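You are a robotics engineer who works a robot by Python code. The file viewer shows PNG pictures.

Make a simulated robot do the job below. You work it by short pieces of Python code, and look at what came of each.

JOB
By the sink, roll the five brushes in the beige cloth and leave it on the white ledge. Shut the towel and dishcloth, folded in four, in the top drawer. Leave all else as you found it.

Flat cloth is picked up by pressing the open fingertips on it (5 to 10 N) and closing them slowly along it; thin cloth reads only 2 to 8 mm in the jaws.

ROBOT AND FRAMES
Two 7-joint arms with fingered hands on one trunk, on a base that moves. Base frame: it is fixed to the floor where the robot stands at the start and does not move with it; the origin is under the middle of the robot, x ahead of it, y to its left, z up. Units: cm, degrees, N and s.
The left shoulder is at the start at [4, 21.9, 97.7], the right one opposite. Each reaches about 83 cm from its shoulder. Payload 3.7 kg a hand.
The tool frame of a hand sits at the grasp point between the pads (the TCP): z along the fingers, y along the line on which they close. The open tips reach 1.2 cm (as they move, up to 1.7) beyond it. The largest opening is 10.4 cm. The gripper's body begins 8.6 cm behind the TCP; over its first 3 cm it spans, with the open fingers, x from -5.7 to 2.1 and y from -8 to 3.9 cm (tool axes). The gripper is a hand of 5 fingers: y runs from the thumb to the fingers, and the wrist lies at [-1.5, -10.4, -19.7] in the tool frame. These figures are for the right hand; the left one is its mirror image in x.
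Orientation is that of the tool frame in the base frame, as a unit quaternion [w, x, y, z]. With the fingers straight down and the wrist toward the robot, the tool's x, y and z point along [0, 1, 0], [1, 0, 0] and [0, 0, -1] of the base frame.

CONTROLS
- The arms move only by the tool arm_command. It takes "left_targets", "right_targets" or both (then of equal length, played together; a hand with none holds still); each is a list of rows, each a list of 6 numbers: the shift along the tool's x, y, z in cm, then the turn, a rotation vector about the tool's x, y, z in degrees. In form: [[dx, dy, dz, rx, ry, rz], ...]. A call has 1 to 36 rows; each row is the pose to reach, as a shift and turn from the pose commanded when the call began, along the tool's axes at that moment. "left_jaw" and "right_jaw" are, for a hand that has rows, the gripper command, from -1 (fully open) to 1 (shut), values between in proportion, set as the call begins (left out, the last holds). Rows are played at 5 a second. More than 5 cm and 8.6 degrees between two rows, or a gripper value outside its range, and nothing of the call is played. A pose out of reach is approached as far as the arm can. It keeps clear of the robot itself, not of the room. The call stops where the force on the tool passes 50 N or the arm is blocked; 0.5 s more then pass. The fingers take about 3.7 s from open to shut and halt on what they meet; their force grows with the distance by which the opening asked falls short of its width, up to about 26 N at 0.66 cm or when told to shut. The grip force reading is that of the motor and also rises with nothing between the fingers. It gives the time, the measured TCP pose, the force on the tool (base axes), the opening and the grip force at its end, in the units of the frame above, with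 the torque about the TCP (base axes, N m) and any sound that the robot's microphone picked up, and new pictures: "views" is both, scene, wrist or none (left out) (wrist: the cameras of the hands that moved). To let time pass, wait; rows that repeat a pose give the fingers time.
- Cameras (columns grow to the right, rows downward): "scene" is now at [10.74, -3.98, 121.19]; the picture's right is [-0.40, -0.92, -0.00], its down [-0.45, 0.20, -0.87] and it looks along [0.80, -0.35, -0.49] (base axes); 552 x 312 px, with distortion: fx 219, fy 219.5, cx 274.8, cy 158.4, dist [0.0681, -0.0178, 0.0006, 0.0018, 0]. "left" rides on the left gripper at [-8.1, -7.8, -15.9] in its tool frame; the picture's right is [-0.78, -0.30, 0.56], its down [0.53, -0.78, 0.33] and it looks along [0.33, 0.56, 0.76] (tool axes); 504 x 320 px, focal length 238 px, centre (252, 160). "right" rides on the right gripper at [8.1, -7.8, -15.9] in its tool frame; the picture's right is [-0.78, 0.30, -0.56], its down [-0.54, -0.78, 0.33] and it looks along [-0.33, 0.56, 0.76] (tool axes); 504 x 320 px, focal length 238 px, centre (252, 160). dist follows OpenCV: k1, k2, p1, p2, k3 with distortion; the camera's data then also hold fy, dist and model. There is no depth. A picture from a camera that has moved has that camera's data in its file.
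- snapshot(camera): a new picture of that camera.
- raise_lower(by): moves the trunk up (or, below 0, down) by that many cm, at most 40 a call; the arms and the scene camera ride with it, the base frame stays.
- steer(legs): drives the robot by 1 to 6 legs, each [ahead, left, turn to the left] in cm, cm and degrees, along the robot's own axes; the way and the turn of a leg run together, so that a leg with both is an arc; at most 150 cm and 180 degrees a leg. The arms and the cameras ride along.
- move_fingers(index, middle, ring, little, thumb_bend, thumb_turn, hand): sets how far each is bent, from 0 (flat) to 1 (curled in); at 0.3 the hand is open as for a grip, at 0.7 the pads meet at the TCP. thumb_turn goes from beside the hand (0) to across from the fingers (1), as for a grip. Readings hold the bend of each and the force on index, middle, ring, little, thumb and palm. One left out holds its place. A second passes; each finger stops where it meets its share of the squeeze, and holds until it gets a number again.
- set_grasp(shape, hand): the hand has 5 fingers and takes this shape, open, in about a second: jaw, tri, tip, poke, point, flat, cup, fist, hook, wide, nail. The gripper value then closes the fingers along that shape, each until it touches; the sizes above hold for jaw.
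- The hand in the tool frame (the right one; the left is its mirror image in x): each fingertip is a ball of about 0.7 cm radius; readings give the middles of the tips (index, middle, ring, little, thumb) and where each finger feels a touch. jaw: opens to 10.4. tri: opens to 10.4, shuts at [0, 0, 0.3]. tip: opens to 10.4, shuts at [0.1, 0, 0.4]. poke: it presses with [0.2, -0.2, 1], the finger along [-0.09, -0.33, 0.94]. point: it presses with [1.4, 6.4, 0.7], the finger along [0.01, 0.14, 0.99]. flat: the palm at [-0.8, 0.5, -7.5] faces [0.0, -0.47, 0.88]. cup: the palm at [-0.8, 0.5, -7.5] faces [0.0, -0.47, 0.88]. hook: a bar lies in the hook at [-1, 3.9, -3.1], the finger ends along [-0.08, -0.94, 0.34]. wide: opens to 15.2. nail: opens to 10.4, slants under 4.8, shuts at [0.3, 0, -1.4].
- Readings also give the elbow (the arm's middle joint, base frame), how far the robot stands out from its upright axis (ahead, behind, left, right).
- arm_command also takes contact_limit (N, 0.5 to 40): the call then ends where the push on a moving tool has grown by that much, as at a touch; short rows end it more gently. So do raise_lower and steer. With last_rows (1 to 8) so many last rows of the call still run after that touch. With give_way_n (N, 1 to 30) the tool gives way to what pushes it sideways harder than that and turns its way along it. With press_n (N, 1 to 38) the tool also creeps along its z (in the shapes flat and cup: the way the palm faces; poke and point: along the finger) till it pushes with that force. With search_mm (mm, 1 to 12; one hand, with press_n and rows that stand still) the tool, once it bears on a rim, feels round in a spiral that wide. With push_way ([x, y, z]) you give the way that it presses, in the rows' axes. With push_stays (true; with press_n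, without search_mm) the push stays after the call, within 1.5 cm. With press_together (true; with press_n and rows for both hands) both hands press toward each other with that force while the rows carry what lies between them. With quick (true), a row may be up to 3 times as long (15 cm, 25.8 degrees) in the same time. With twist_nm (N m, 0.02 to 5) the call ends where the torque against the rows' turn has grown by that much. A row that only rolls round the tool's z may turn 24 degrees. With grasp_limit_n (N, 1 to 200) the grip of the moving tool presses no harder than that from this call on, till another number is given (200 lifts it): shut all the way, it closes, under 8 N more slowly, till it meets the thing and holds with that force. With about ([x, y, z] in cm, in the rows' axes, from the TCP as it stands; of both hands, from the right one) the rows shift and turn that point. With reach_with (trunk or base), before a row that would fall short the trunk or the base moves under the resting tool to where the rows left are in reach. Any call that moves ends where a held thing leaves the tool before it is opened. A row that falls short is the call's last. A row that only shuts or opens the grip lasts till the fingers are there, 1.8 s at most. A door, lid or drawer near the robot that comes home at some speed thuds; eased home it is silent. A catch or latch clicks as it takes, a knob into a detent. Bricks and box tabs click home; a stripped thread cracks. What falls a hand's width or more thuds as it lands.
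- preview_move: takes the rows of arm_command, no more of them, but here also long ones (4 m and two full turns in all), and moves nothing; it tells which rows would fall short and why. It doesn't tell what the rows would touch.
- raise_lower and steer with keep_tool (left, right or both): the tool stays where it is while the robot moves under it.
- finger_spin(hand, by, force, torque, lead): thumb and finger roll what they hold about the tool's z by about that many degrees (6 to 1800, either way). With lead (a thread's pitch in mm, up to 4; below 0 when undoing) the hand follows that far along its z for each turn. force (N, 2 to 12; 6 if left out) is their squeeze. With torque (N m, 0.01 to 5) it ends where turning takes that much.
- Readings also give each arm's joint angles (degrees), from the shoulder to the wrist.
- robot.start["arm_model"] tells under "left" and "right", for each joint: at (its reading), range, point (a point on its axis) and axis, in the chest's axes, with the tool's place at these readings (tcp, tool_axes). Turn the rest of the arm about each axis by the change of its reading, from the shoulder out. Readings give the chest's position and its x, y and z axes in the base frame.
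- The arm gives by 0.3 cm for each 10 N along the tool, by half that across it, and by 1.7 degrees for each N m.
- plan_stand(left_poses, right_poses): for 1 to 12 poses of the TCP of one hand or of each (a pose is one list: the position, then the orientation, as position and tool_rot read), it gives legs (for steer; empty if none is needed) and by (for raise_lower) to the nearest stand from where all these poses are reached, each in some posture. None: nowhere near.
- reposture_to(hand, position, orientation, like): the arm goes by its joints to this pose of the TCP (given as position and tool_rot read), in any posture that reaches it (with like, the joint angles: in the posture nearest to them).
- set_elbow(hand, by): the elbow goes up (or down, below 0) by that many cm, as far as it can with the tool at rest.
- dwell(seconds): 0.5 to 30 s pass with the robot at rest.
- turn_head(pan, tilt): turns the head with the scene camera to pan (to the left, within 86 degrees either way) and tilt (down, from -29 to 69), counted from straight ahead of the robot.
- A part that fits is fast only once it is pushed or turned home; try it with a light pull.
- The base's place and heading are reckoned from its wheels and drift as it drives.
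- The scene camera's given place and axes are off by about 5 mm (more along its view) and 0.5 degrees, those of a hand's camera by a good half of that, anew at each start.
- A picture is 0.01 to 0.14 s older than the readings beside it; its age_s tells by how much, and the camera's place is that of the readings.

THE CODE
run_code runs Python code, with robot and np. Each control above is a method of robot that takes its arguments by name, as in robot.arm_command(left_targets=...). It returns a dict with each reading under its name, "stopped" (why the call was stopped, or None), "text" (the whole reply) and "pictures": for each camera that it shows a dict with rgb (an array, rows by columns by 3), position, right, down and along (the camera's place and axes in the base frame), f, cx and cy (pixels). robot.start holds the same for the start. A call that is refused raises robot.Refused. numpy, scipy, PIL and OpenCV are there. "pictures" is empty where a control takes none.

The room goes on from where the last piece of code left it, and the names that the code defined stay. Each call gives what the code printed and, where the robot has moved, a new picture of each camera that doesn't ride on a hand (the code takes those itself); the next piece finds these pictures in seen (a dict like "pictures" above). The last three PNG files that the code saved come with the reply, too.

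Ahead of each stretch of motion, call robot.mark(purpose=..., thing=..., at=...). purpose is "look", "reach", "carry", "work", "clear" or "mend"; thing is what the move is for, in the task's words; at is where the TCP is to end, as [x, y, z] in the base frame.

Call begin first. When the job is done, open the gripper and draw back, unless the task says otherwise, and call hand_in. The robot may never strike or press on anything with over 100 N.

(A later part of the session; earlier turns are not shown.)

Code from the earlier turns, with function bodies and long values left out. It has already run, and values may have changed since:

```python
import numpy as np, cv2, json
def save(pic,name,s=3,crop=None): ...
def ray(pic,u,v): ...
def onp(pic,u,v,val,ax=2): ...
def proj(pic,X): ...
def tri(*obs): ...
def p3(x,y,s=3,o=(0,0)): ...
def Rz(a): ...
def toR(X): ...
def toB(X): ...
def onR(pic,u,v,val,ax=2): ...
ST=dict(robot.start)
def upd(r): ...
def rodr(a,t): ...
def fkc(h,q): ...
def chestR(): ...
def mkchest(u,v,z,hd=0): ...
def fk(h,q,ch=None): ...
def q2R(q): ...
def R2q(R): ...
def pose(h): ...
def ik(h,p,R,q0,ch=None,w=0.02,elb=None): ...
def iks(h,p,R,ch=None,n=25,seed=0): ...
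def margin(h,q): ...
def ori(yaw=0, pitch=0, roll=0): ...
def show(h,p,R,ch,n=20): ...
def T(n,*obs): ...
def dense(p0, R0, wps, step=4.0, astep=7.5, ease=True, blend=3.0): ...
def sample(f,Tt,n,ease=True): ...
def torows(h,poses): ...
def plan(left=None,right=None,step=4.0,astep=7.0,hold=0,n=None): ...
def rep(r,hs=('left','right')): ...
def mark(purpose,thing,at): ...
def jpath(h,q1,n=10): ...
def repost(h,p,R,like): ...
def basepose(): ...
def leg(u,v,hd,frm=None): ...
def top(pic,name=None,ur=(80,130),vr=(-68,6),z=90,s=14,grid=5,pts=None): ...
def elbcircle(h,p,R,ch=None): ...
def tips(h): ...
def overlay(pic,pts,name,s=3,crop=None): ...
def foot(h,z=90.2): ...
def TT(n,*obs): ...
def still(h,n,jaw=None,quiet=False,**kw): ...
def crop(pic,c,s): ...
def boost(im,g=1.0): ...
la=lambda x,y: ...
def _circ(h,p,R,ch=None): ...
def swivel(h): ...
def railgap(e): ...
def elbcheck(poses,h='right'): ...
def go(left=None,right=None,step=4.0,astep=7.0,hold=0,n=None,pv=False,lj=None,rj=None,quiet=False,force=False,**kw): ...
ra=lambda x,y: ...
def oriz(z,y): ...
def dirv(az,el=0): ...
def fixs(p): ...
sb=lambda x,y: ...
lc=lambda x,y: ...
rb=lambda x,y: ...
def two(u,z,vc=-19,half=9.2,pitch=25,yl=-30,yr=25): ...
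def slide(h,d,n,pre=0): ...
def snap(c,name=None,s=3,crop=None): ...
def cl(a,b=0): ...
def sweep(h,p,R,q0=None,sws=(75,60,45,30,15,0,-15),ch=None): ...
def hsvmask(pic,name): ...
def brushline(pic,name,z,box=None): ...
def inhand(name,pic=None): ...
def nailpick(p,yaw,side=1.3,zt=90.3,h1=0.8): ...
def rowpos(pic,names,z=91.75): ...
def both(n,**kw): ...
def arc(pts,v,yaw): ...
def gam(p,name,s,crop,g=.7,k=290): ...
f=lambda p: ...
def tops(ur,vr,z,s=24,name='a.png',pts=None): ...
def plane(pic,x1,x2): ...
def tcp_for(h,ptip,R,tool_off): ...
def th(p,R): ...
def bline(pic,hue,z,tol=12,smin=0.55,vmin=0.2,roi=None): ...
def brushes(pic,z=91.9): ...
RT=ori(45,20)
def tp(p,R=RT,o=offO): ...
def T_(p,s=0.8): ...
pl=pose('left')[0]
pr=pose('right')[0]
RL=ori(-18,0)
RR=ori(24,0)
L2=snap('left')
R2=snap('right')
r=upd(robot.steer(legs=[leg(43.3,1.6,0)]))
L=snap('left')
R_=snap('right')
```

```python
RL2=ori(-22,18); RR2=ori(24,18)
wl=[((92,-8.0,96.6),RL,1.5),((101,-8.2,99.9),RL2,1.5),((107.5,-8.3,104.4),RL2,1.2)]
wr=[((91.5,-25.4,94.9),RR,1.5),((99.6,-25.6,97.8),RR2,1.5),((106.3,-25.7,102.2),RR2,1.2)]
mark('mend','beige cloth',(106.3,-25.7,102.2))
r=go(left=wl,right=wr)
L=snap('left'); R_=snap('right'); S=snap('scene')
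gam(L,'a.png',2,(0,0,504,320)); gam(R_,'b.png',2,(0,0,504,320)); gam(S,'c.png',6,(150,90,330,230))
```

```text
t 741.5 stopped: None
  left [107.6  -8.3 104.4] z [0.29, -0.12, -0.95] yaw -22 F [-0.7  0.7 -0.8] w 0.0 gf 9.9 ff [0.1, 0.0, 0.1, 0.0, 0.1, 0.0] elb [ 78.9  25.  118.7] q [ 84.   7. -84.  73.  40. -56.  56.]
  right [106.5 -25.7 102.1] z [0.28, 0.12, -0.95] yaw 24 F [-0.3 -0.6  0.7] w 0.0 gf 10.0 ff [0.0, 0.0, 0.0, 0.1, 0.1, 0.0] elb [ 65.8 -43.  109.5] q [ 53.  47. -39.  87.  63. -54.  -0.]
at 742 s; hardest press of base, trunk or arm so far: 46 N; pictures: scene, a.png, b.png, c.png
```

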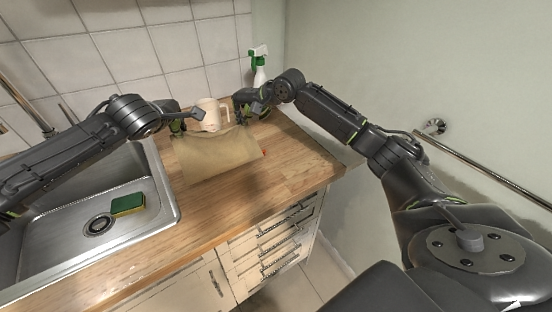

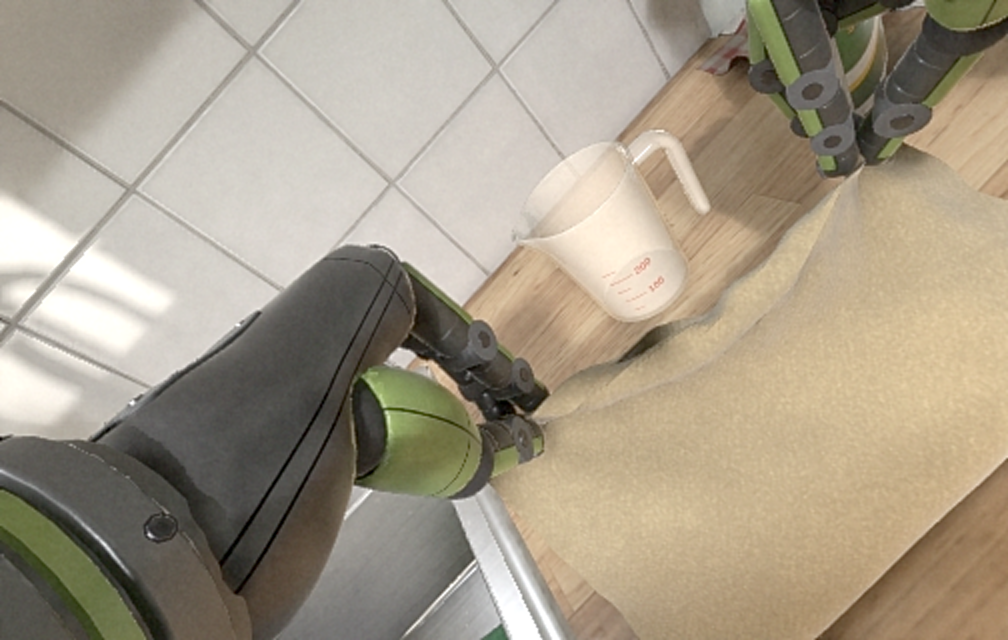

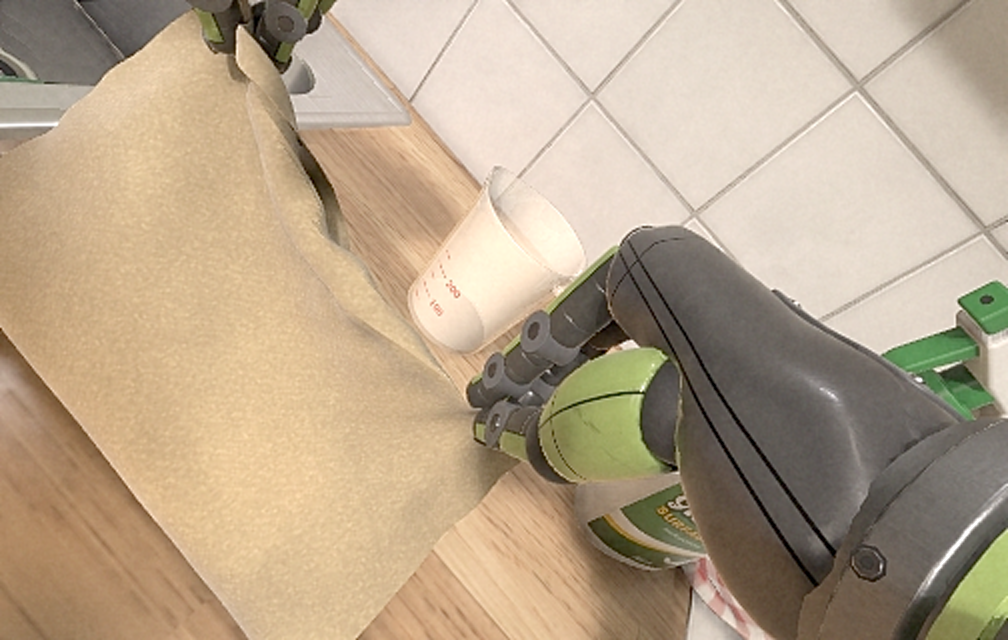

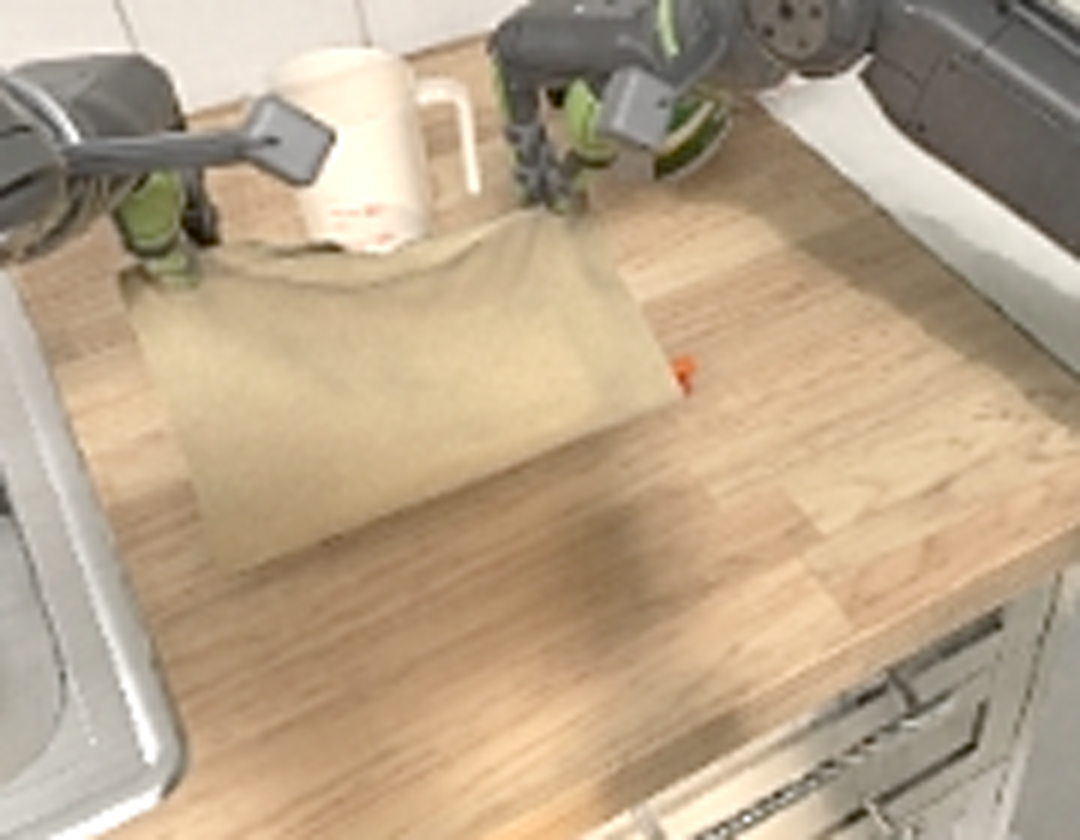

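```python
wl=[((110,-8.4,108.5),RL2,1.0),((109,-8.5,113.5),RL2,1.0)]
wr=[((109,-26.0,106.3),RR2,1.0),((108.3,-26.2,111.3),RR2,1.0)]
mark('mend','beige cloth',(108.3,-26.2,111.3))
r=go(left=wl,right=wr)
L=snap('left'); R_=snap('right'); S=snap('scene')
gam(L,'a.png',2,(0,0,504,320)); gam(R_,'b.png',2,(0,0,504,320)); gam(S,'c.png',6,(150,70,330,210))
```

```text
t 745.2 stopped: None
  left [108.9  -8.5 113.5] z [0.29, -0.12, -0.95] yaw -22 F [-1.7  0.6 -1. ] w 0.0 gf 10.2 ff [0.0, 0.0, 0.0, 0.0, 0.0, 0.0] elb [ 79.   23.7 123.7] q [ 92.   5. -79.  67.  50. -60.  48.]
  right [108.3 -26.3 111.4] z [0.29, 0.12, -0.95] yaw 24 F [-0.2  0.4  0.8] w 0.0 gf 9.6 ff [0.0, 0.1, 0.0, 0.0, 0.0, 0.0] elb [ 68.9 -42.  113.5] q [ 65.  44. -38.  82.  66. -64.  -2.]
at 746 s; hardest press of base, trunk or arm so far: 46 N; pictures: scene, a.png, b.png, c.png
```

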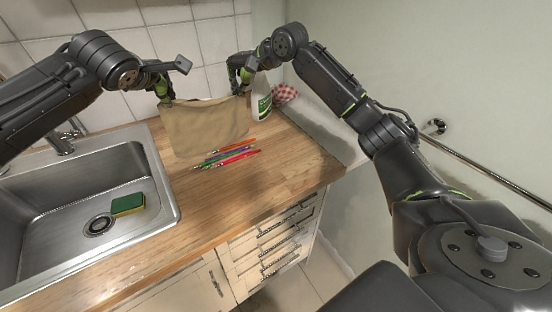

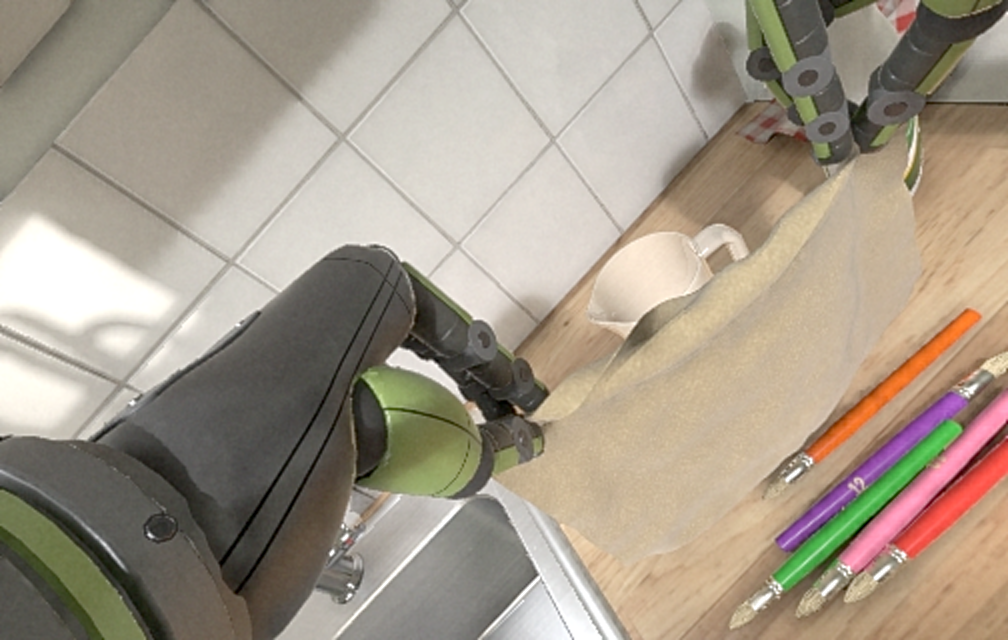

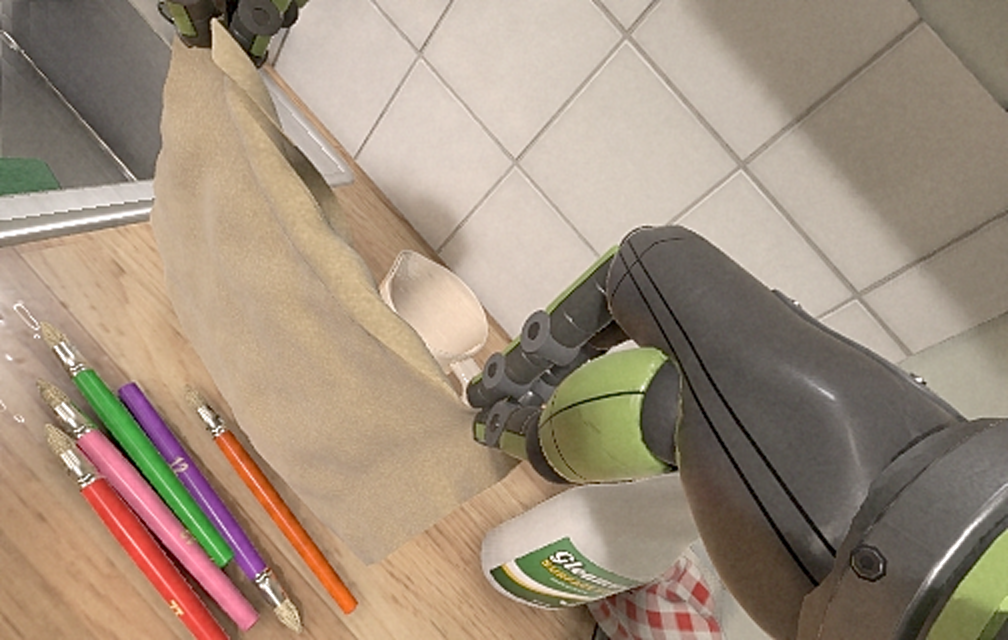

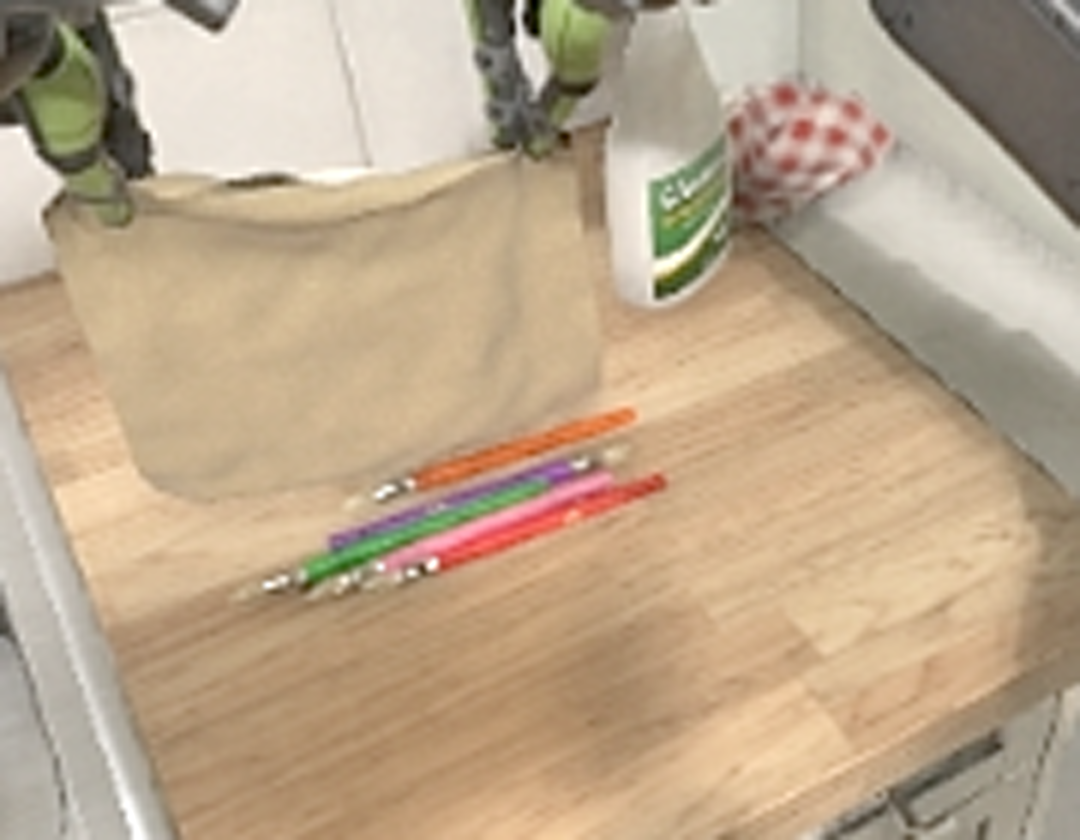

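```python
B=brushes(S,91.6); print(); B=brushes(R_,91.6)
tops((90,116),(-36,0),91.6,s=20,name='c.png')
TT('botL',(S,*p3(150,485,6,(150,70))),(R_,*p3(153,215,2,(0,0))))
TT('botR',(S,*p3(600,385,6,(150,70))),(R_,*p3(372,565,2,(0,0))))
```

```text
orange [107.6 -30.2] [108.7 -19.3] -6
red [101.8 -29.2] [102.5 -16.2] -3
green [104.8 -13.2] [105.4 -10.4] -11
pink [104.7 -25.6] [104.1 -24.2] 23
purple [105.1 -24.4] [105.1 -24.4] -90

orange [107.8 -31.1] [108.9 -17.3] -5
red [101.9 -26.8] [102.4 -15.8] -2
green [104.6 -23.7] [105.4  -9.9] -3
pink [103.8 -16.5] [103.8 -16.2] -6
purple [105.4 -25.4] [106.6 -11.7] -5
botL [111.6  -4.5  96.5] [0.81, 0.81]
botR [110.1 -30.2  92.3] [0.03, 0.03]
at 746 s; hardest press of base, trunk or arm so far: 46 N; pictures: c.png
```

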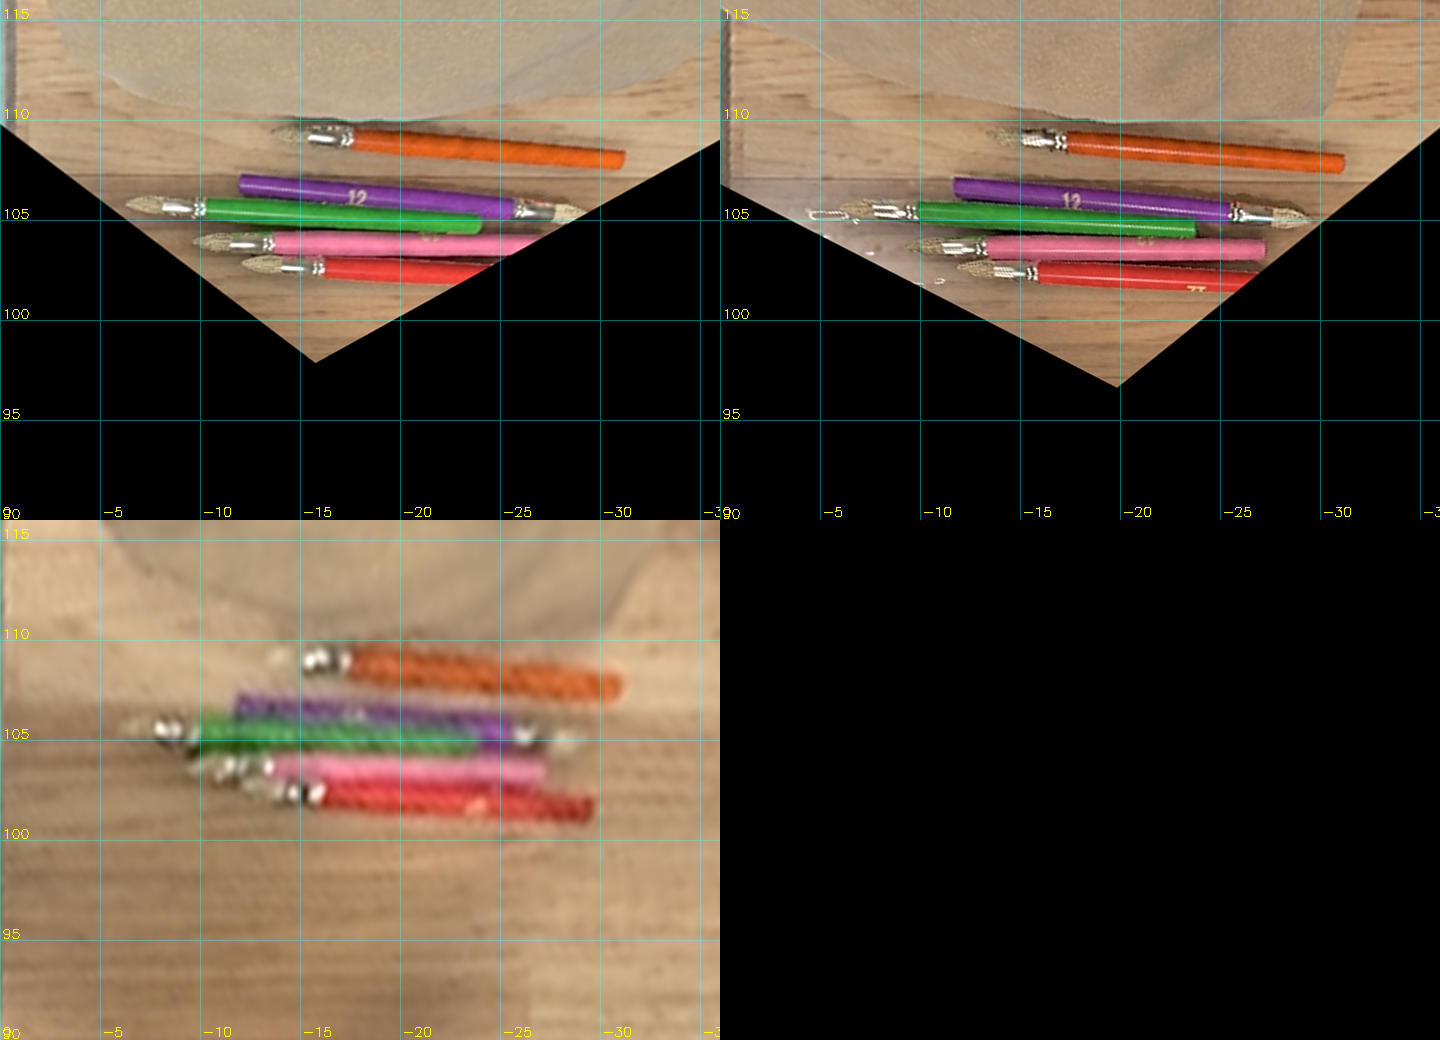

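```python
RLa=ori(-22,-8); RRa=ori(22,-8)
wl=[((108,-8.5,115.3),RL2),((92,-8.8,115.3),ori(-22,5)),((79,-9,112.5),RLa),((78.5,-9,108.5),RLa,2)]
wr=[((107.5,-26.5,115.0),RR2),((92,-27,115.0),ori(23,5)),((79,-27.3,112.2),RRa),((78.5,-27.3,108.2),RRa,2)]
go(left=wl,right=wr,pv=True)
sweep('right',np.array([78.5,-27.3,108.2]),RRa)
```

```text
swivel, rail gap now, with drift: (53, np.float64(3.5), np.float64(3.4))
12 rows: every row is in reach
  sw 75 [ 52.  81. -32. 133.  86. -83.  28.] elb [ 53.1 -51.8 119.4] gap 6.6 err 0.0
  sw 60 [ 35.  68.  -8. 133.  82. -97.  26.] elb [ 55.8 -50.  113.1] gap 3.3 err 0.0
  sw 45 [  33.   55.    0.  133.   76. -111.   23.] elb [ 58.9 -46.7 107.7] gap 5.0 err 0.0
  sw 30 [  34.   42.    7.  133.   69. -125.   18.] elb [ 62.2 -42.  103.5] gap 10.2 err 0.0
  sw 15 [  37.   29.   12.  133.   59. -137.   10.] elb [ 65.5 -36.3 100.9] gap 16.3 err 0.0
  sw 0 [  37.   28.   12.  133.   58. -138.   10.] elb [ 68.5 -30.  100. ] gap 22.7 err 0.0
  sw -15 [  37.   28.   12.  133.   58. -138.   10.] elb [ 71.2 -23.5 100.9] gap 28.9 err 0.0
at 750 s; hardest press of base, trunk or arm so far: 46 N; pictures: scene
```

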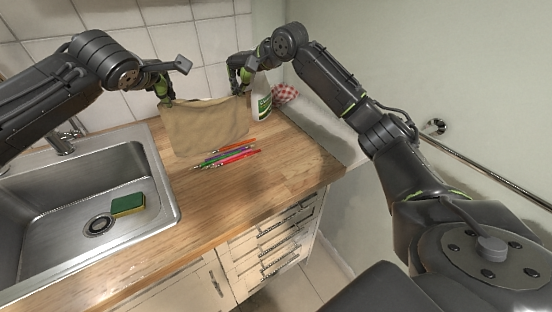

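```python
mark('mend','beige cloth',(78.5,-27.3,108.2))
r=go(left=wl,right=wr,step=3.0)
L=snap('left'); R_=snap('right'); S=snap('scene')
gam(L,'a.png',2,(0,0,504,320)); gam(R_,'b.png',2,(0,0,504,320)); gam(S,'c.png',4,(120,90,400,300))
```

```text
t 753.5 stopped: None
  left [ 78.6  -9.1 108.6] z [-0.14, 0.06, -0.99] yaw -22 F [-1.2  0.  -0.3] w 0.0 gf 10.0 ff [0.1, 0.1, 0.0, 0.0, 0.0, 0.2] elb [ 78.7  23.7 126.4] q [ 98.   4. -81. 110.  72. -93.  83.]
  right [ 78.6 -27.4 108.3] z [-0.13, -0.05, -0.99] yaw 22 F [-0.1  0.1  0. ] w 0.0 gf 9.7 ff [0.0, 0.0, 0.1, 0.1, 0.0, 0.0] elb [ 53.2 -51.6 119.3] q [ 54.  80. -33. 133.  87. -84.  27.]
at 754 s; hardest press of base, trunk or arm so far: 46 N; pictures: scene, a.png, b.png, c.png
```

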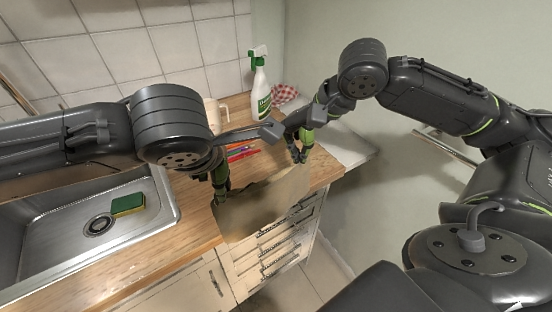

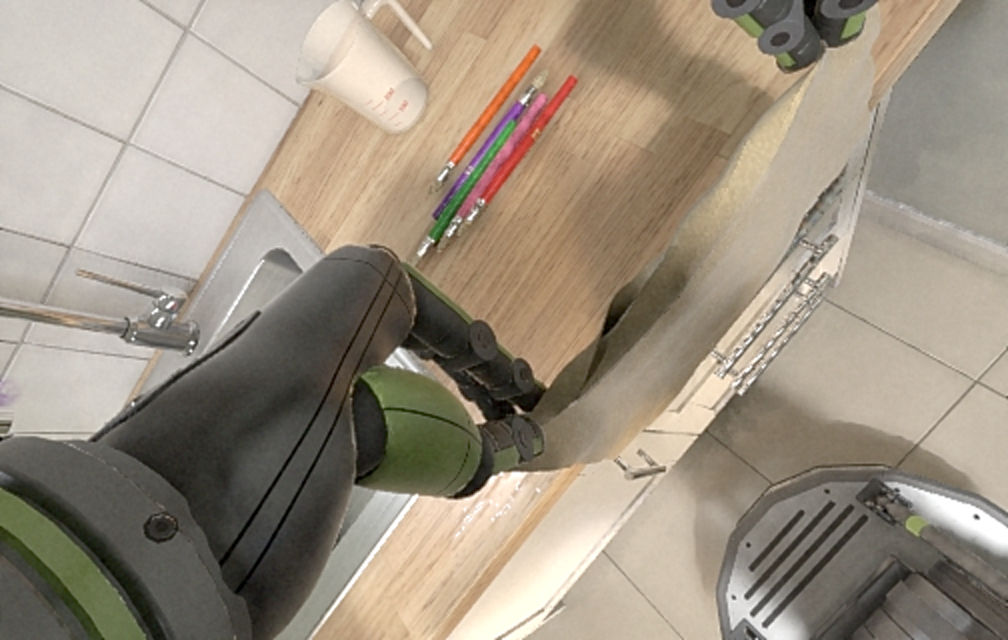

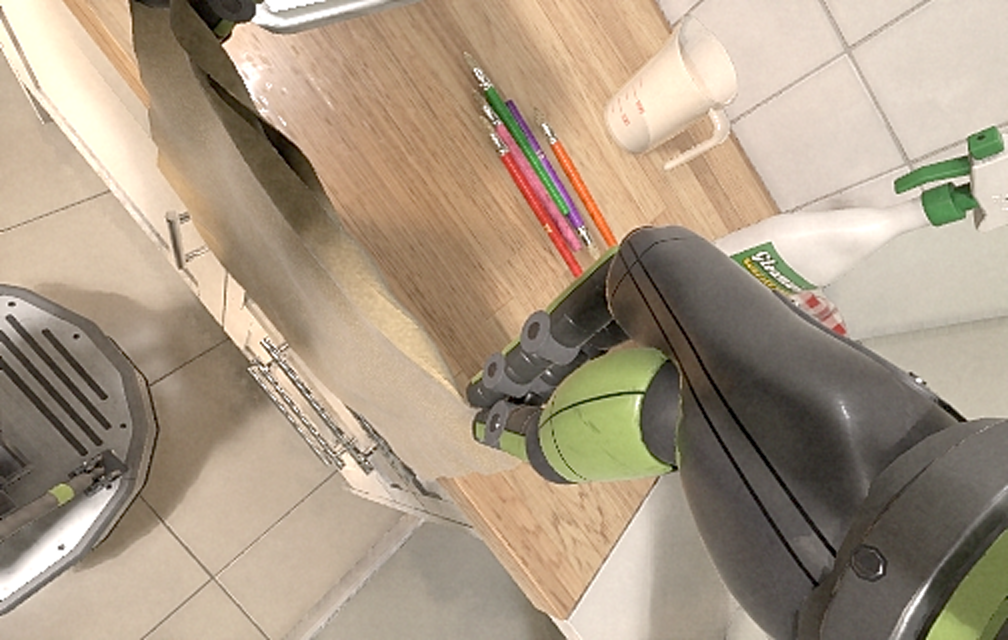

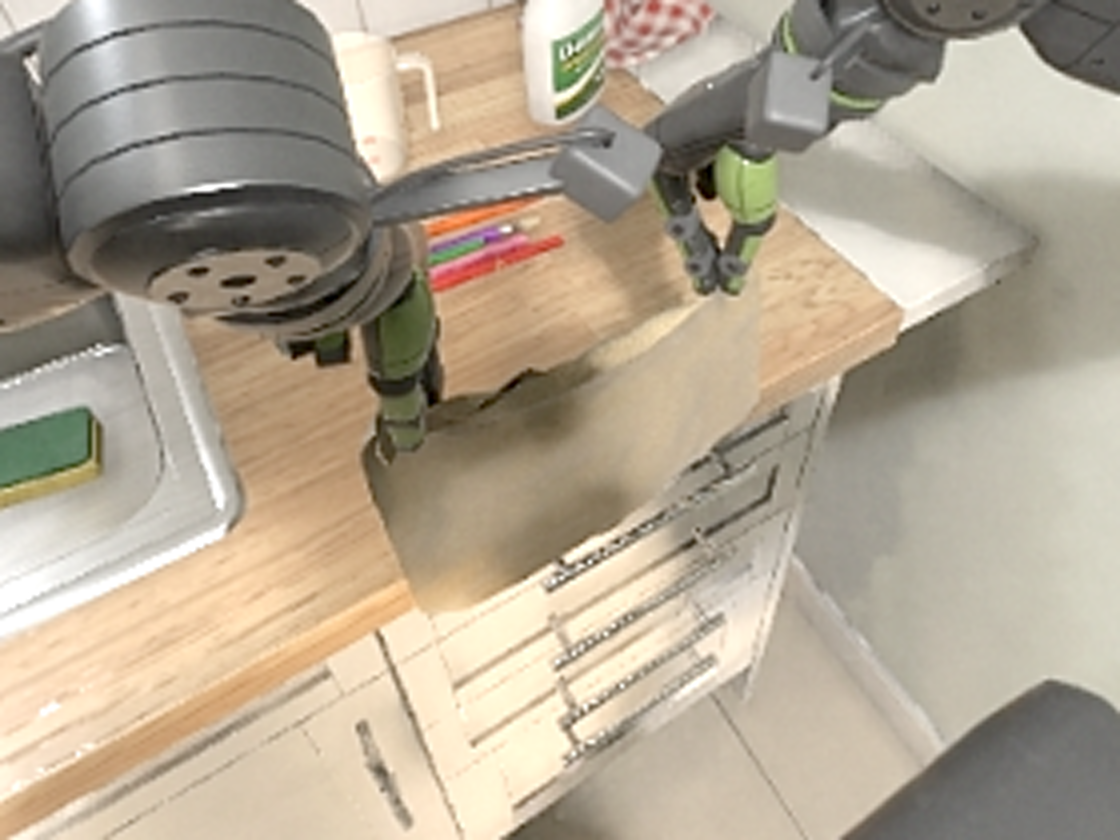

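```python
RLb=ori(-20,35); RRb=ori(20,35)
wl=[((80,-9,106.5),RLa,1.5),((88,-9,104),ori(-21,12),1.8),((94,-9,99.5),RLb,1.5),((96,-9,97.3),RLb,1.2)]
wr=[((80,-27.3,106.2),RRa,1.5),((88,-27.4,103.7),ori(21,12),1.8),((93.6,-27.5,99.5),RRb,1.5),((95.4,-27.5,97.3),RRb,1.2)]
mark('mend','beige cloth',(95.4,-27.5,97.3))
r=go(left=wl,right=wr)
L=snap('left'); R_=snap('right'); S=snap('scene')
gam(L,'a.png',2,(0,0,504,320)); gam(R_,'b.png',2,(0,0,504,320)); gam(S,'c.png',5,(130,110,360,270))
```

```text
t 757.3 stopped: None
  left [95.9 -9.  97.3] z [0.54, -0.2, -0.82] yaw -20 F [-1.7  0.4 -0.5] w 0.0 gf 10.0 ff [0.1, 0.0, 0.0, 0.0, 0.0, 0.0] elb [ 78.2  27.6 115.8] q [  80.   12. -106.  103.   -0.  -71.  101.]
  right [ 95.4 -27.5  97.3] z [0.54, 0.19, -0.82] yaw 20 F [-0.6  0.   1.4] w 0.0 gf 9.7 ff [0.0, 0.0, 0.0, 0.0, 0.0, 0.0] elb [ 52.1 -50.4 112.2] q [ 20.  72. -38. 115.  15. -18.  56.]
at 757 s; hardest press of base, trunk or arm so far: 46 N; pictures: scene, a.png, b.png, c.png
```

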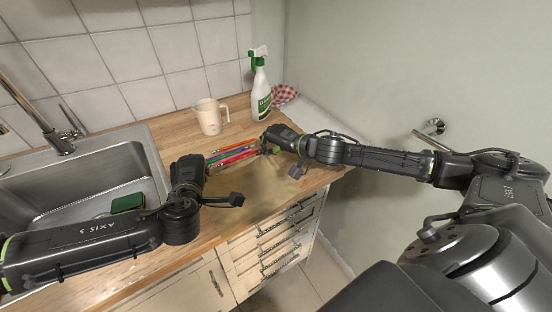

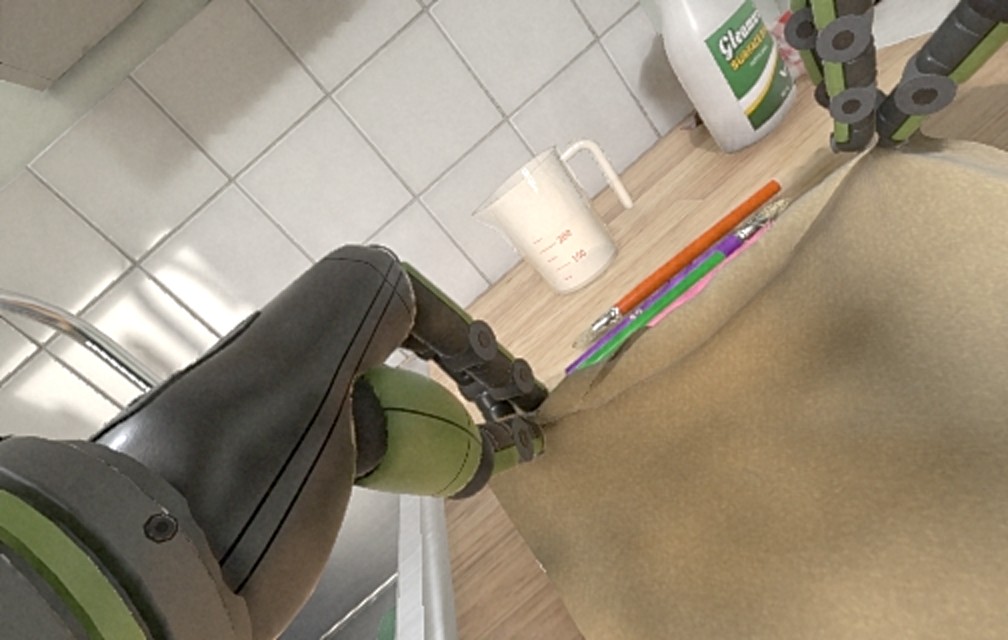

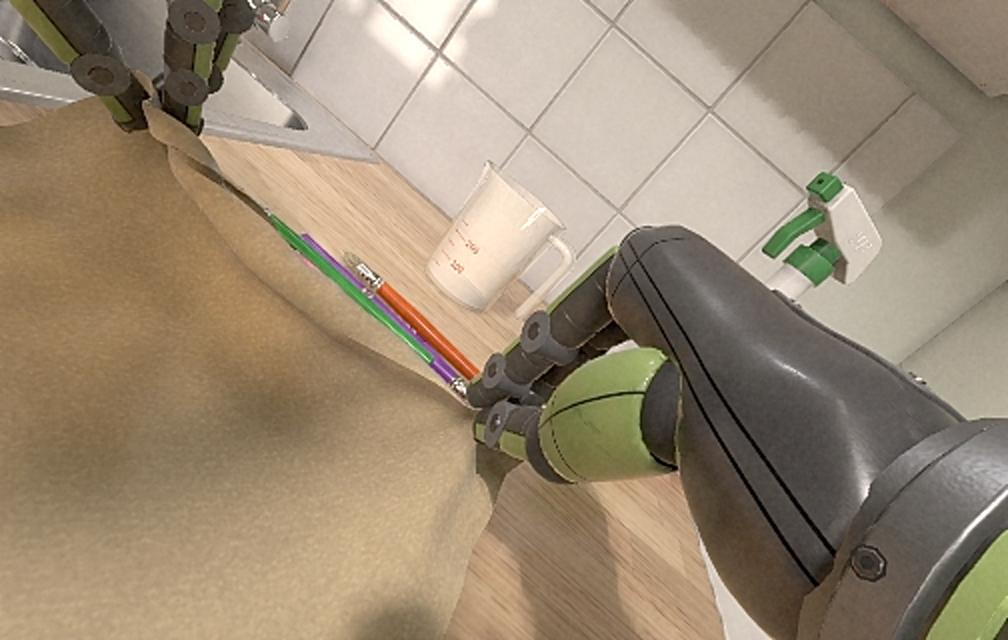

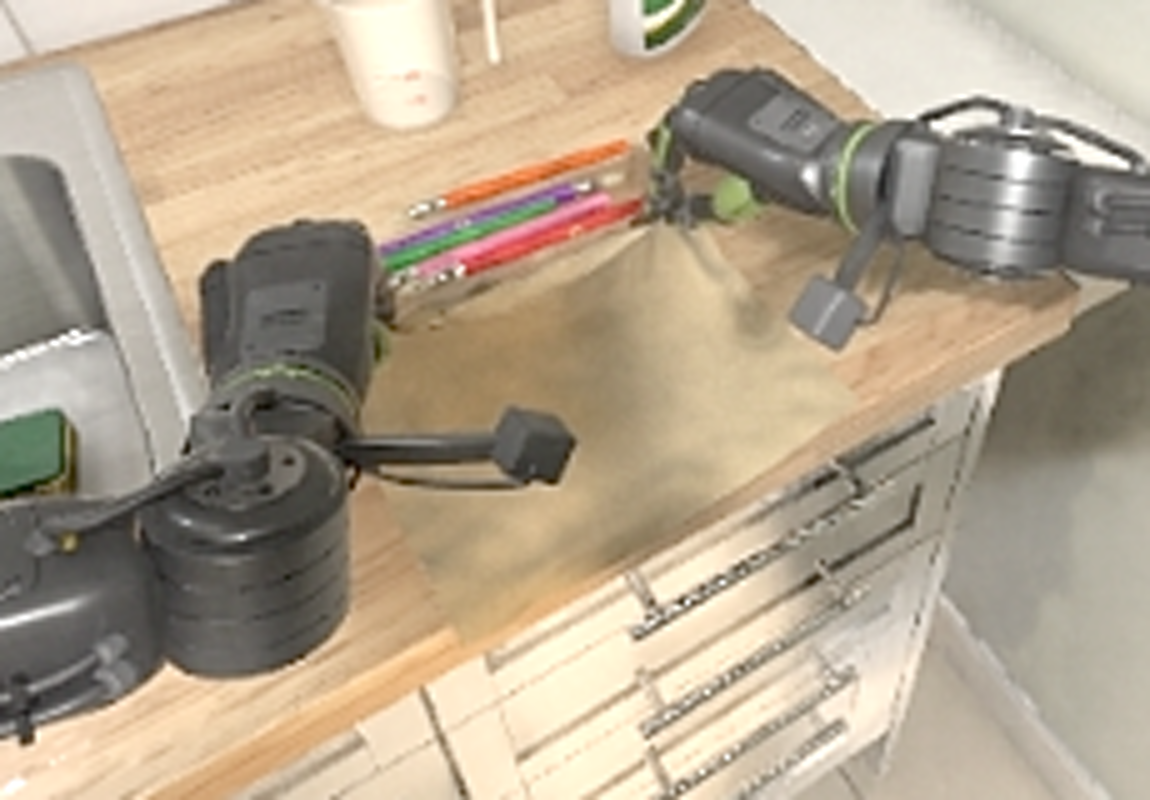

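```python
mark('mend','beige cloth',(94.3,-27.5,93.2))
r=go(left=[((95.6,-9,95.3),RLb,0.8),((95.0,-9,93.3),RLb,0.8)],right=[((95.0,-27.5,95.5),RRb,0.8),((94.2,-27.5,93.4),RRb,0.8)],quiet=True)
r=both(3,left_jaw=0.45,right_jaw=0.45)
mark('clear','beige cloth',(104,-23,100))
r=go(left=[((95.3,-8.8,96.5),RLb,1.5),((97,0,101),ori(-30,10),3)],right=[((94.6,-27.6,96.6),RRb,1.5),((97,-29,101),ori(20,5),3)],quiet=True)
L=snap('left'); R_=snap('right'); S=snap('scene')
gam(L,'a.png',2,(0,0,504,320)); gam(R_,'b.png',2,(0,0,504,320))
tops((75,112),(-36,2),91.3,s=17,name='c.png')
```

```text
at 763 s; hardest press of base, trunk or arm so far: 46 N; pictures: scene, a.png, b.png, c.png
```

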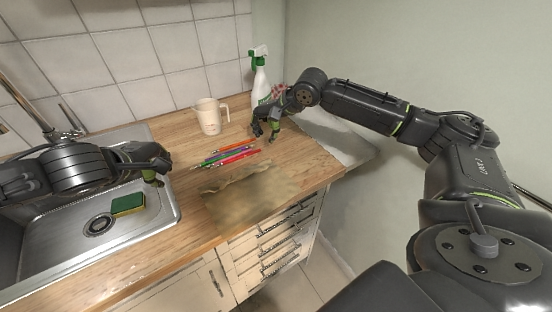

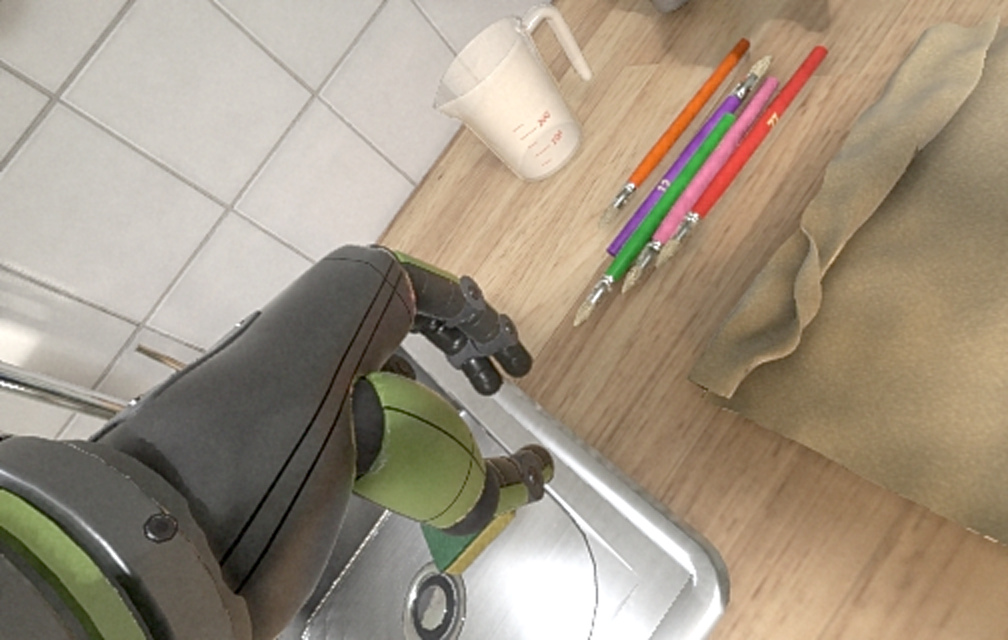

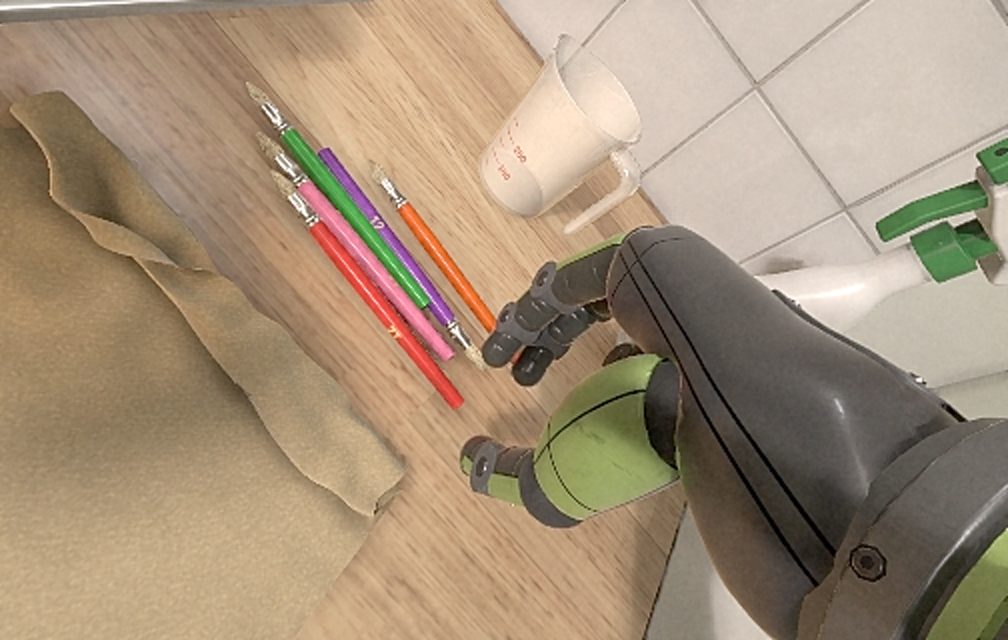

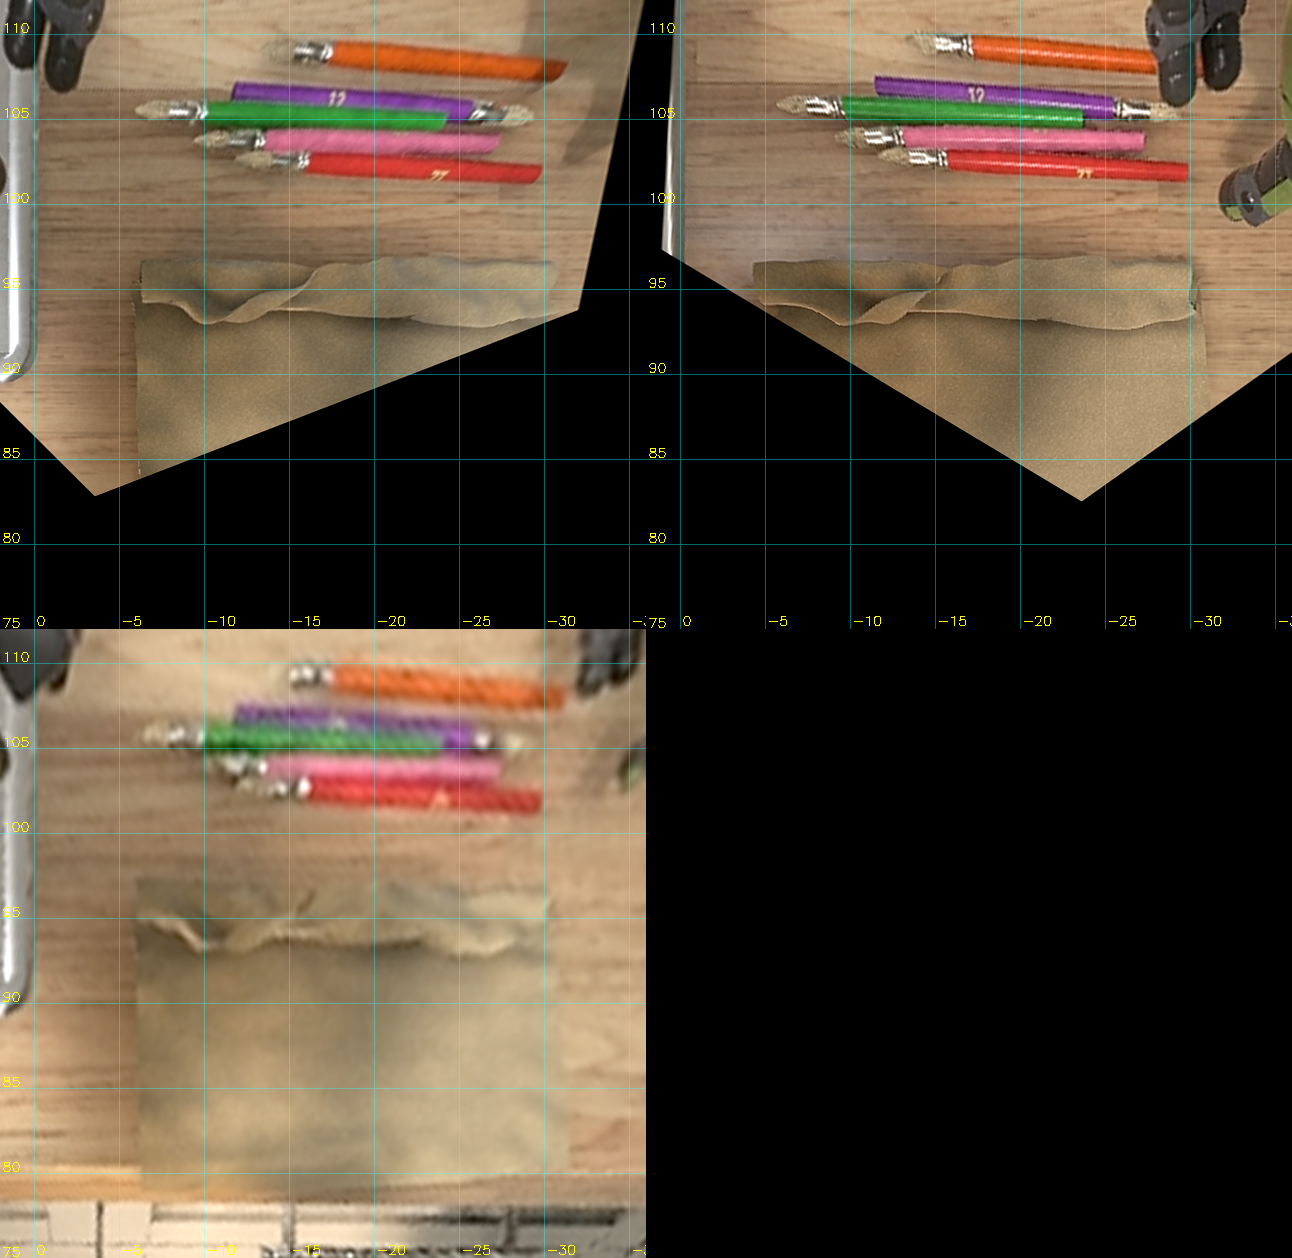

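```python
mark('reach','red brush',(99.3,-21.5,90.2))
upd(robot.set_grasp(shape='nail',hand='right'))
R0=ori(-3,0)
r=go(right=[((101.4,-29.1,96),R0),((101.35,-29.1,92.6),R0,1.1)],rj=0.58,n=13,quiet=True)
print(tips('right')[[0,4]])
R_=snap('right'); B=brushes(R_,91.6); overlay(R_,[[*tips('right')[0][:2],91.6],[*tips('right')[4][:2],91.6]],'a.png',4,(110,90,360,300))
```

```text
[[103.2 -28.9  94. ]
 [ 99.5 -28.8  94.2]]
orange [107.8 -30.3] [108.9 -17.3] -5
red [101.7 -29.7] [102.4 -15.8] -3
green [104.7 -23.8] [105.4  -9.7] -3
pink [103.4 -21.9] [103.8 -17.7] -6
purple [105.5 -25.5] [106.7 -11.6] -5
at 767 s; hardest press of base, trunk or arm so far: 46 N; pictures: scene, a.png
```

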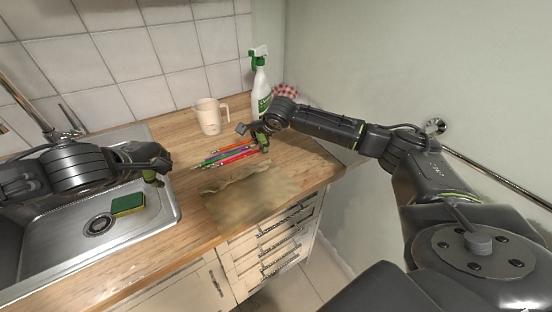

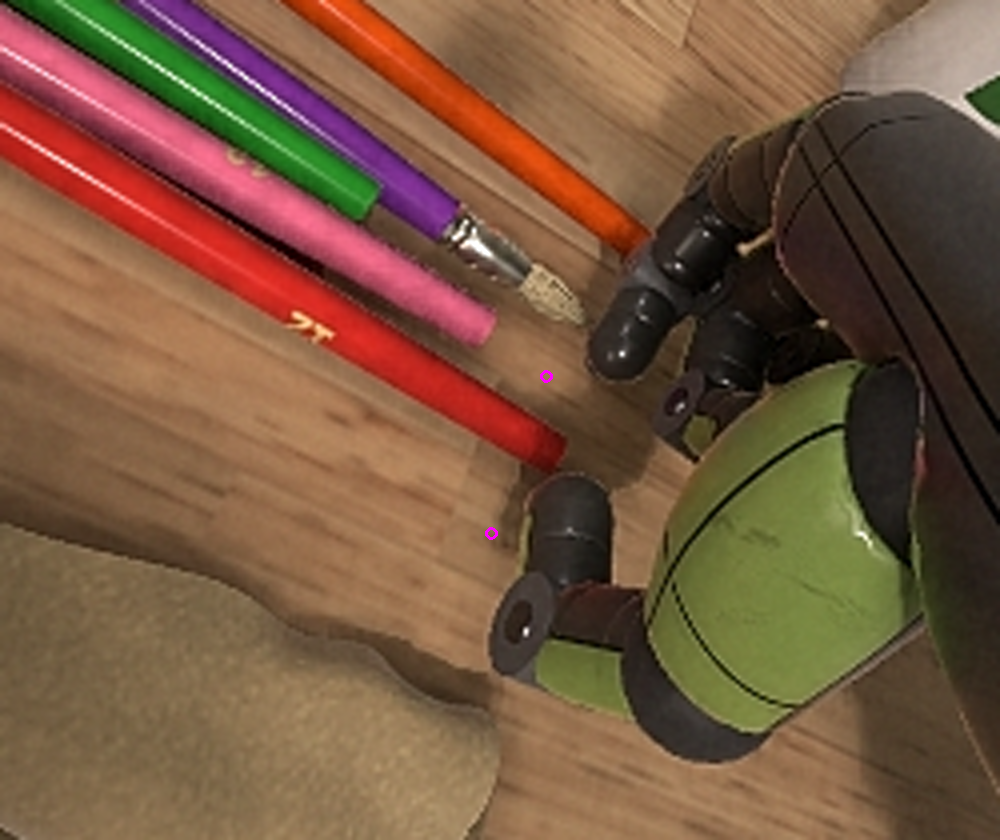

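```python
import inspect
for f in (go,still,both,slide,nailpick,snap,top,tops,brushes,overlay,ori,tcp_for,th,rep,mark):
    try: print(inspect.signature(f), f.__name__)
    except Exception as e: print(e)
print(pose('right'),pose('left'))
snap('scene','a.png',2); snap('right','b.png',2); snap('left','c.png',2)
```

```text
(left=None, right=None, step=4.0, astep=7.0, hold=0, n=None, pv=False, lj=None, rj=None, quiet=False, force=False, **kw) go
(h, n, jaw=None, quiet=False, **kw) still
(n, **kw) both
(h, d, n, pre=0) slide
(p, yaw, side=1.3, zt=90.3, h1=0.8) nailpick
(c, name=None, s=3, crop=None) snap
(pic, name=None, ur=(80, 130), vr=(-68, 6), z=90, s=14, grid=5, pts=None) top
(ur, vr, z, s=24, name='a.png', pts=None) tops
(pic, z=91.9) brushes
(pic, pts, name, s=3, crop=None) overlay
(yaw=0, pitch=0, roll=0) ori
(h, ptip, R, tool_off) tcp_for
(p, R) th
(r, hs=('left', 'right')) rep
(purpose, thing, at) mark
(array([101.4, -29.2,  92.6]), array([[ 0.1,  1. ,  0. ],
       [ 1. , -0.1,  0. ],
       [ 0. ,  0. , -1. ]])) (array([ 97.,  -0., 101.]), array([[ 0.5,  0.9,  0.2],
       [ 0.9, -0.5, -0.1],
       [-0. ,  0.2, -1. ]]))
at 767 s; hardest press of base, trunk or arm so far: 46 N; pictures: a.png, b.png, c.png
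```

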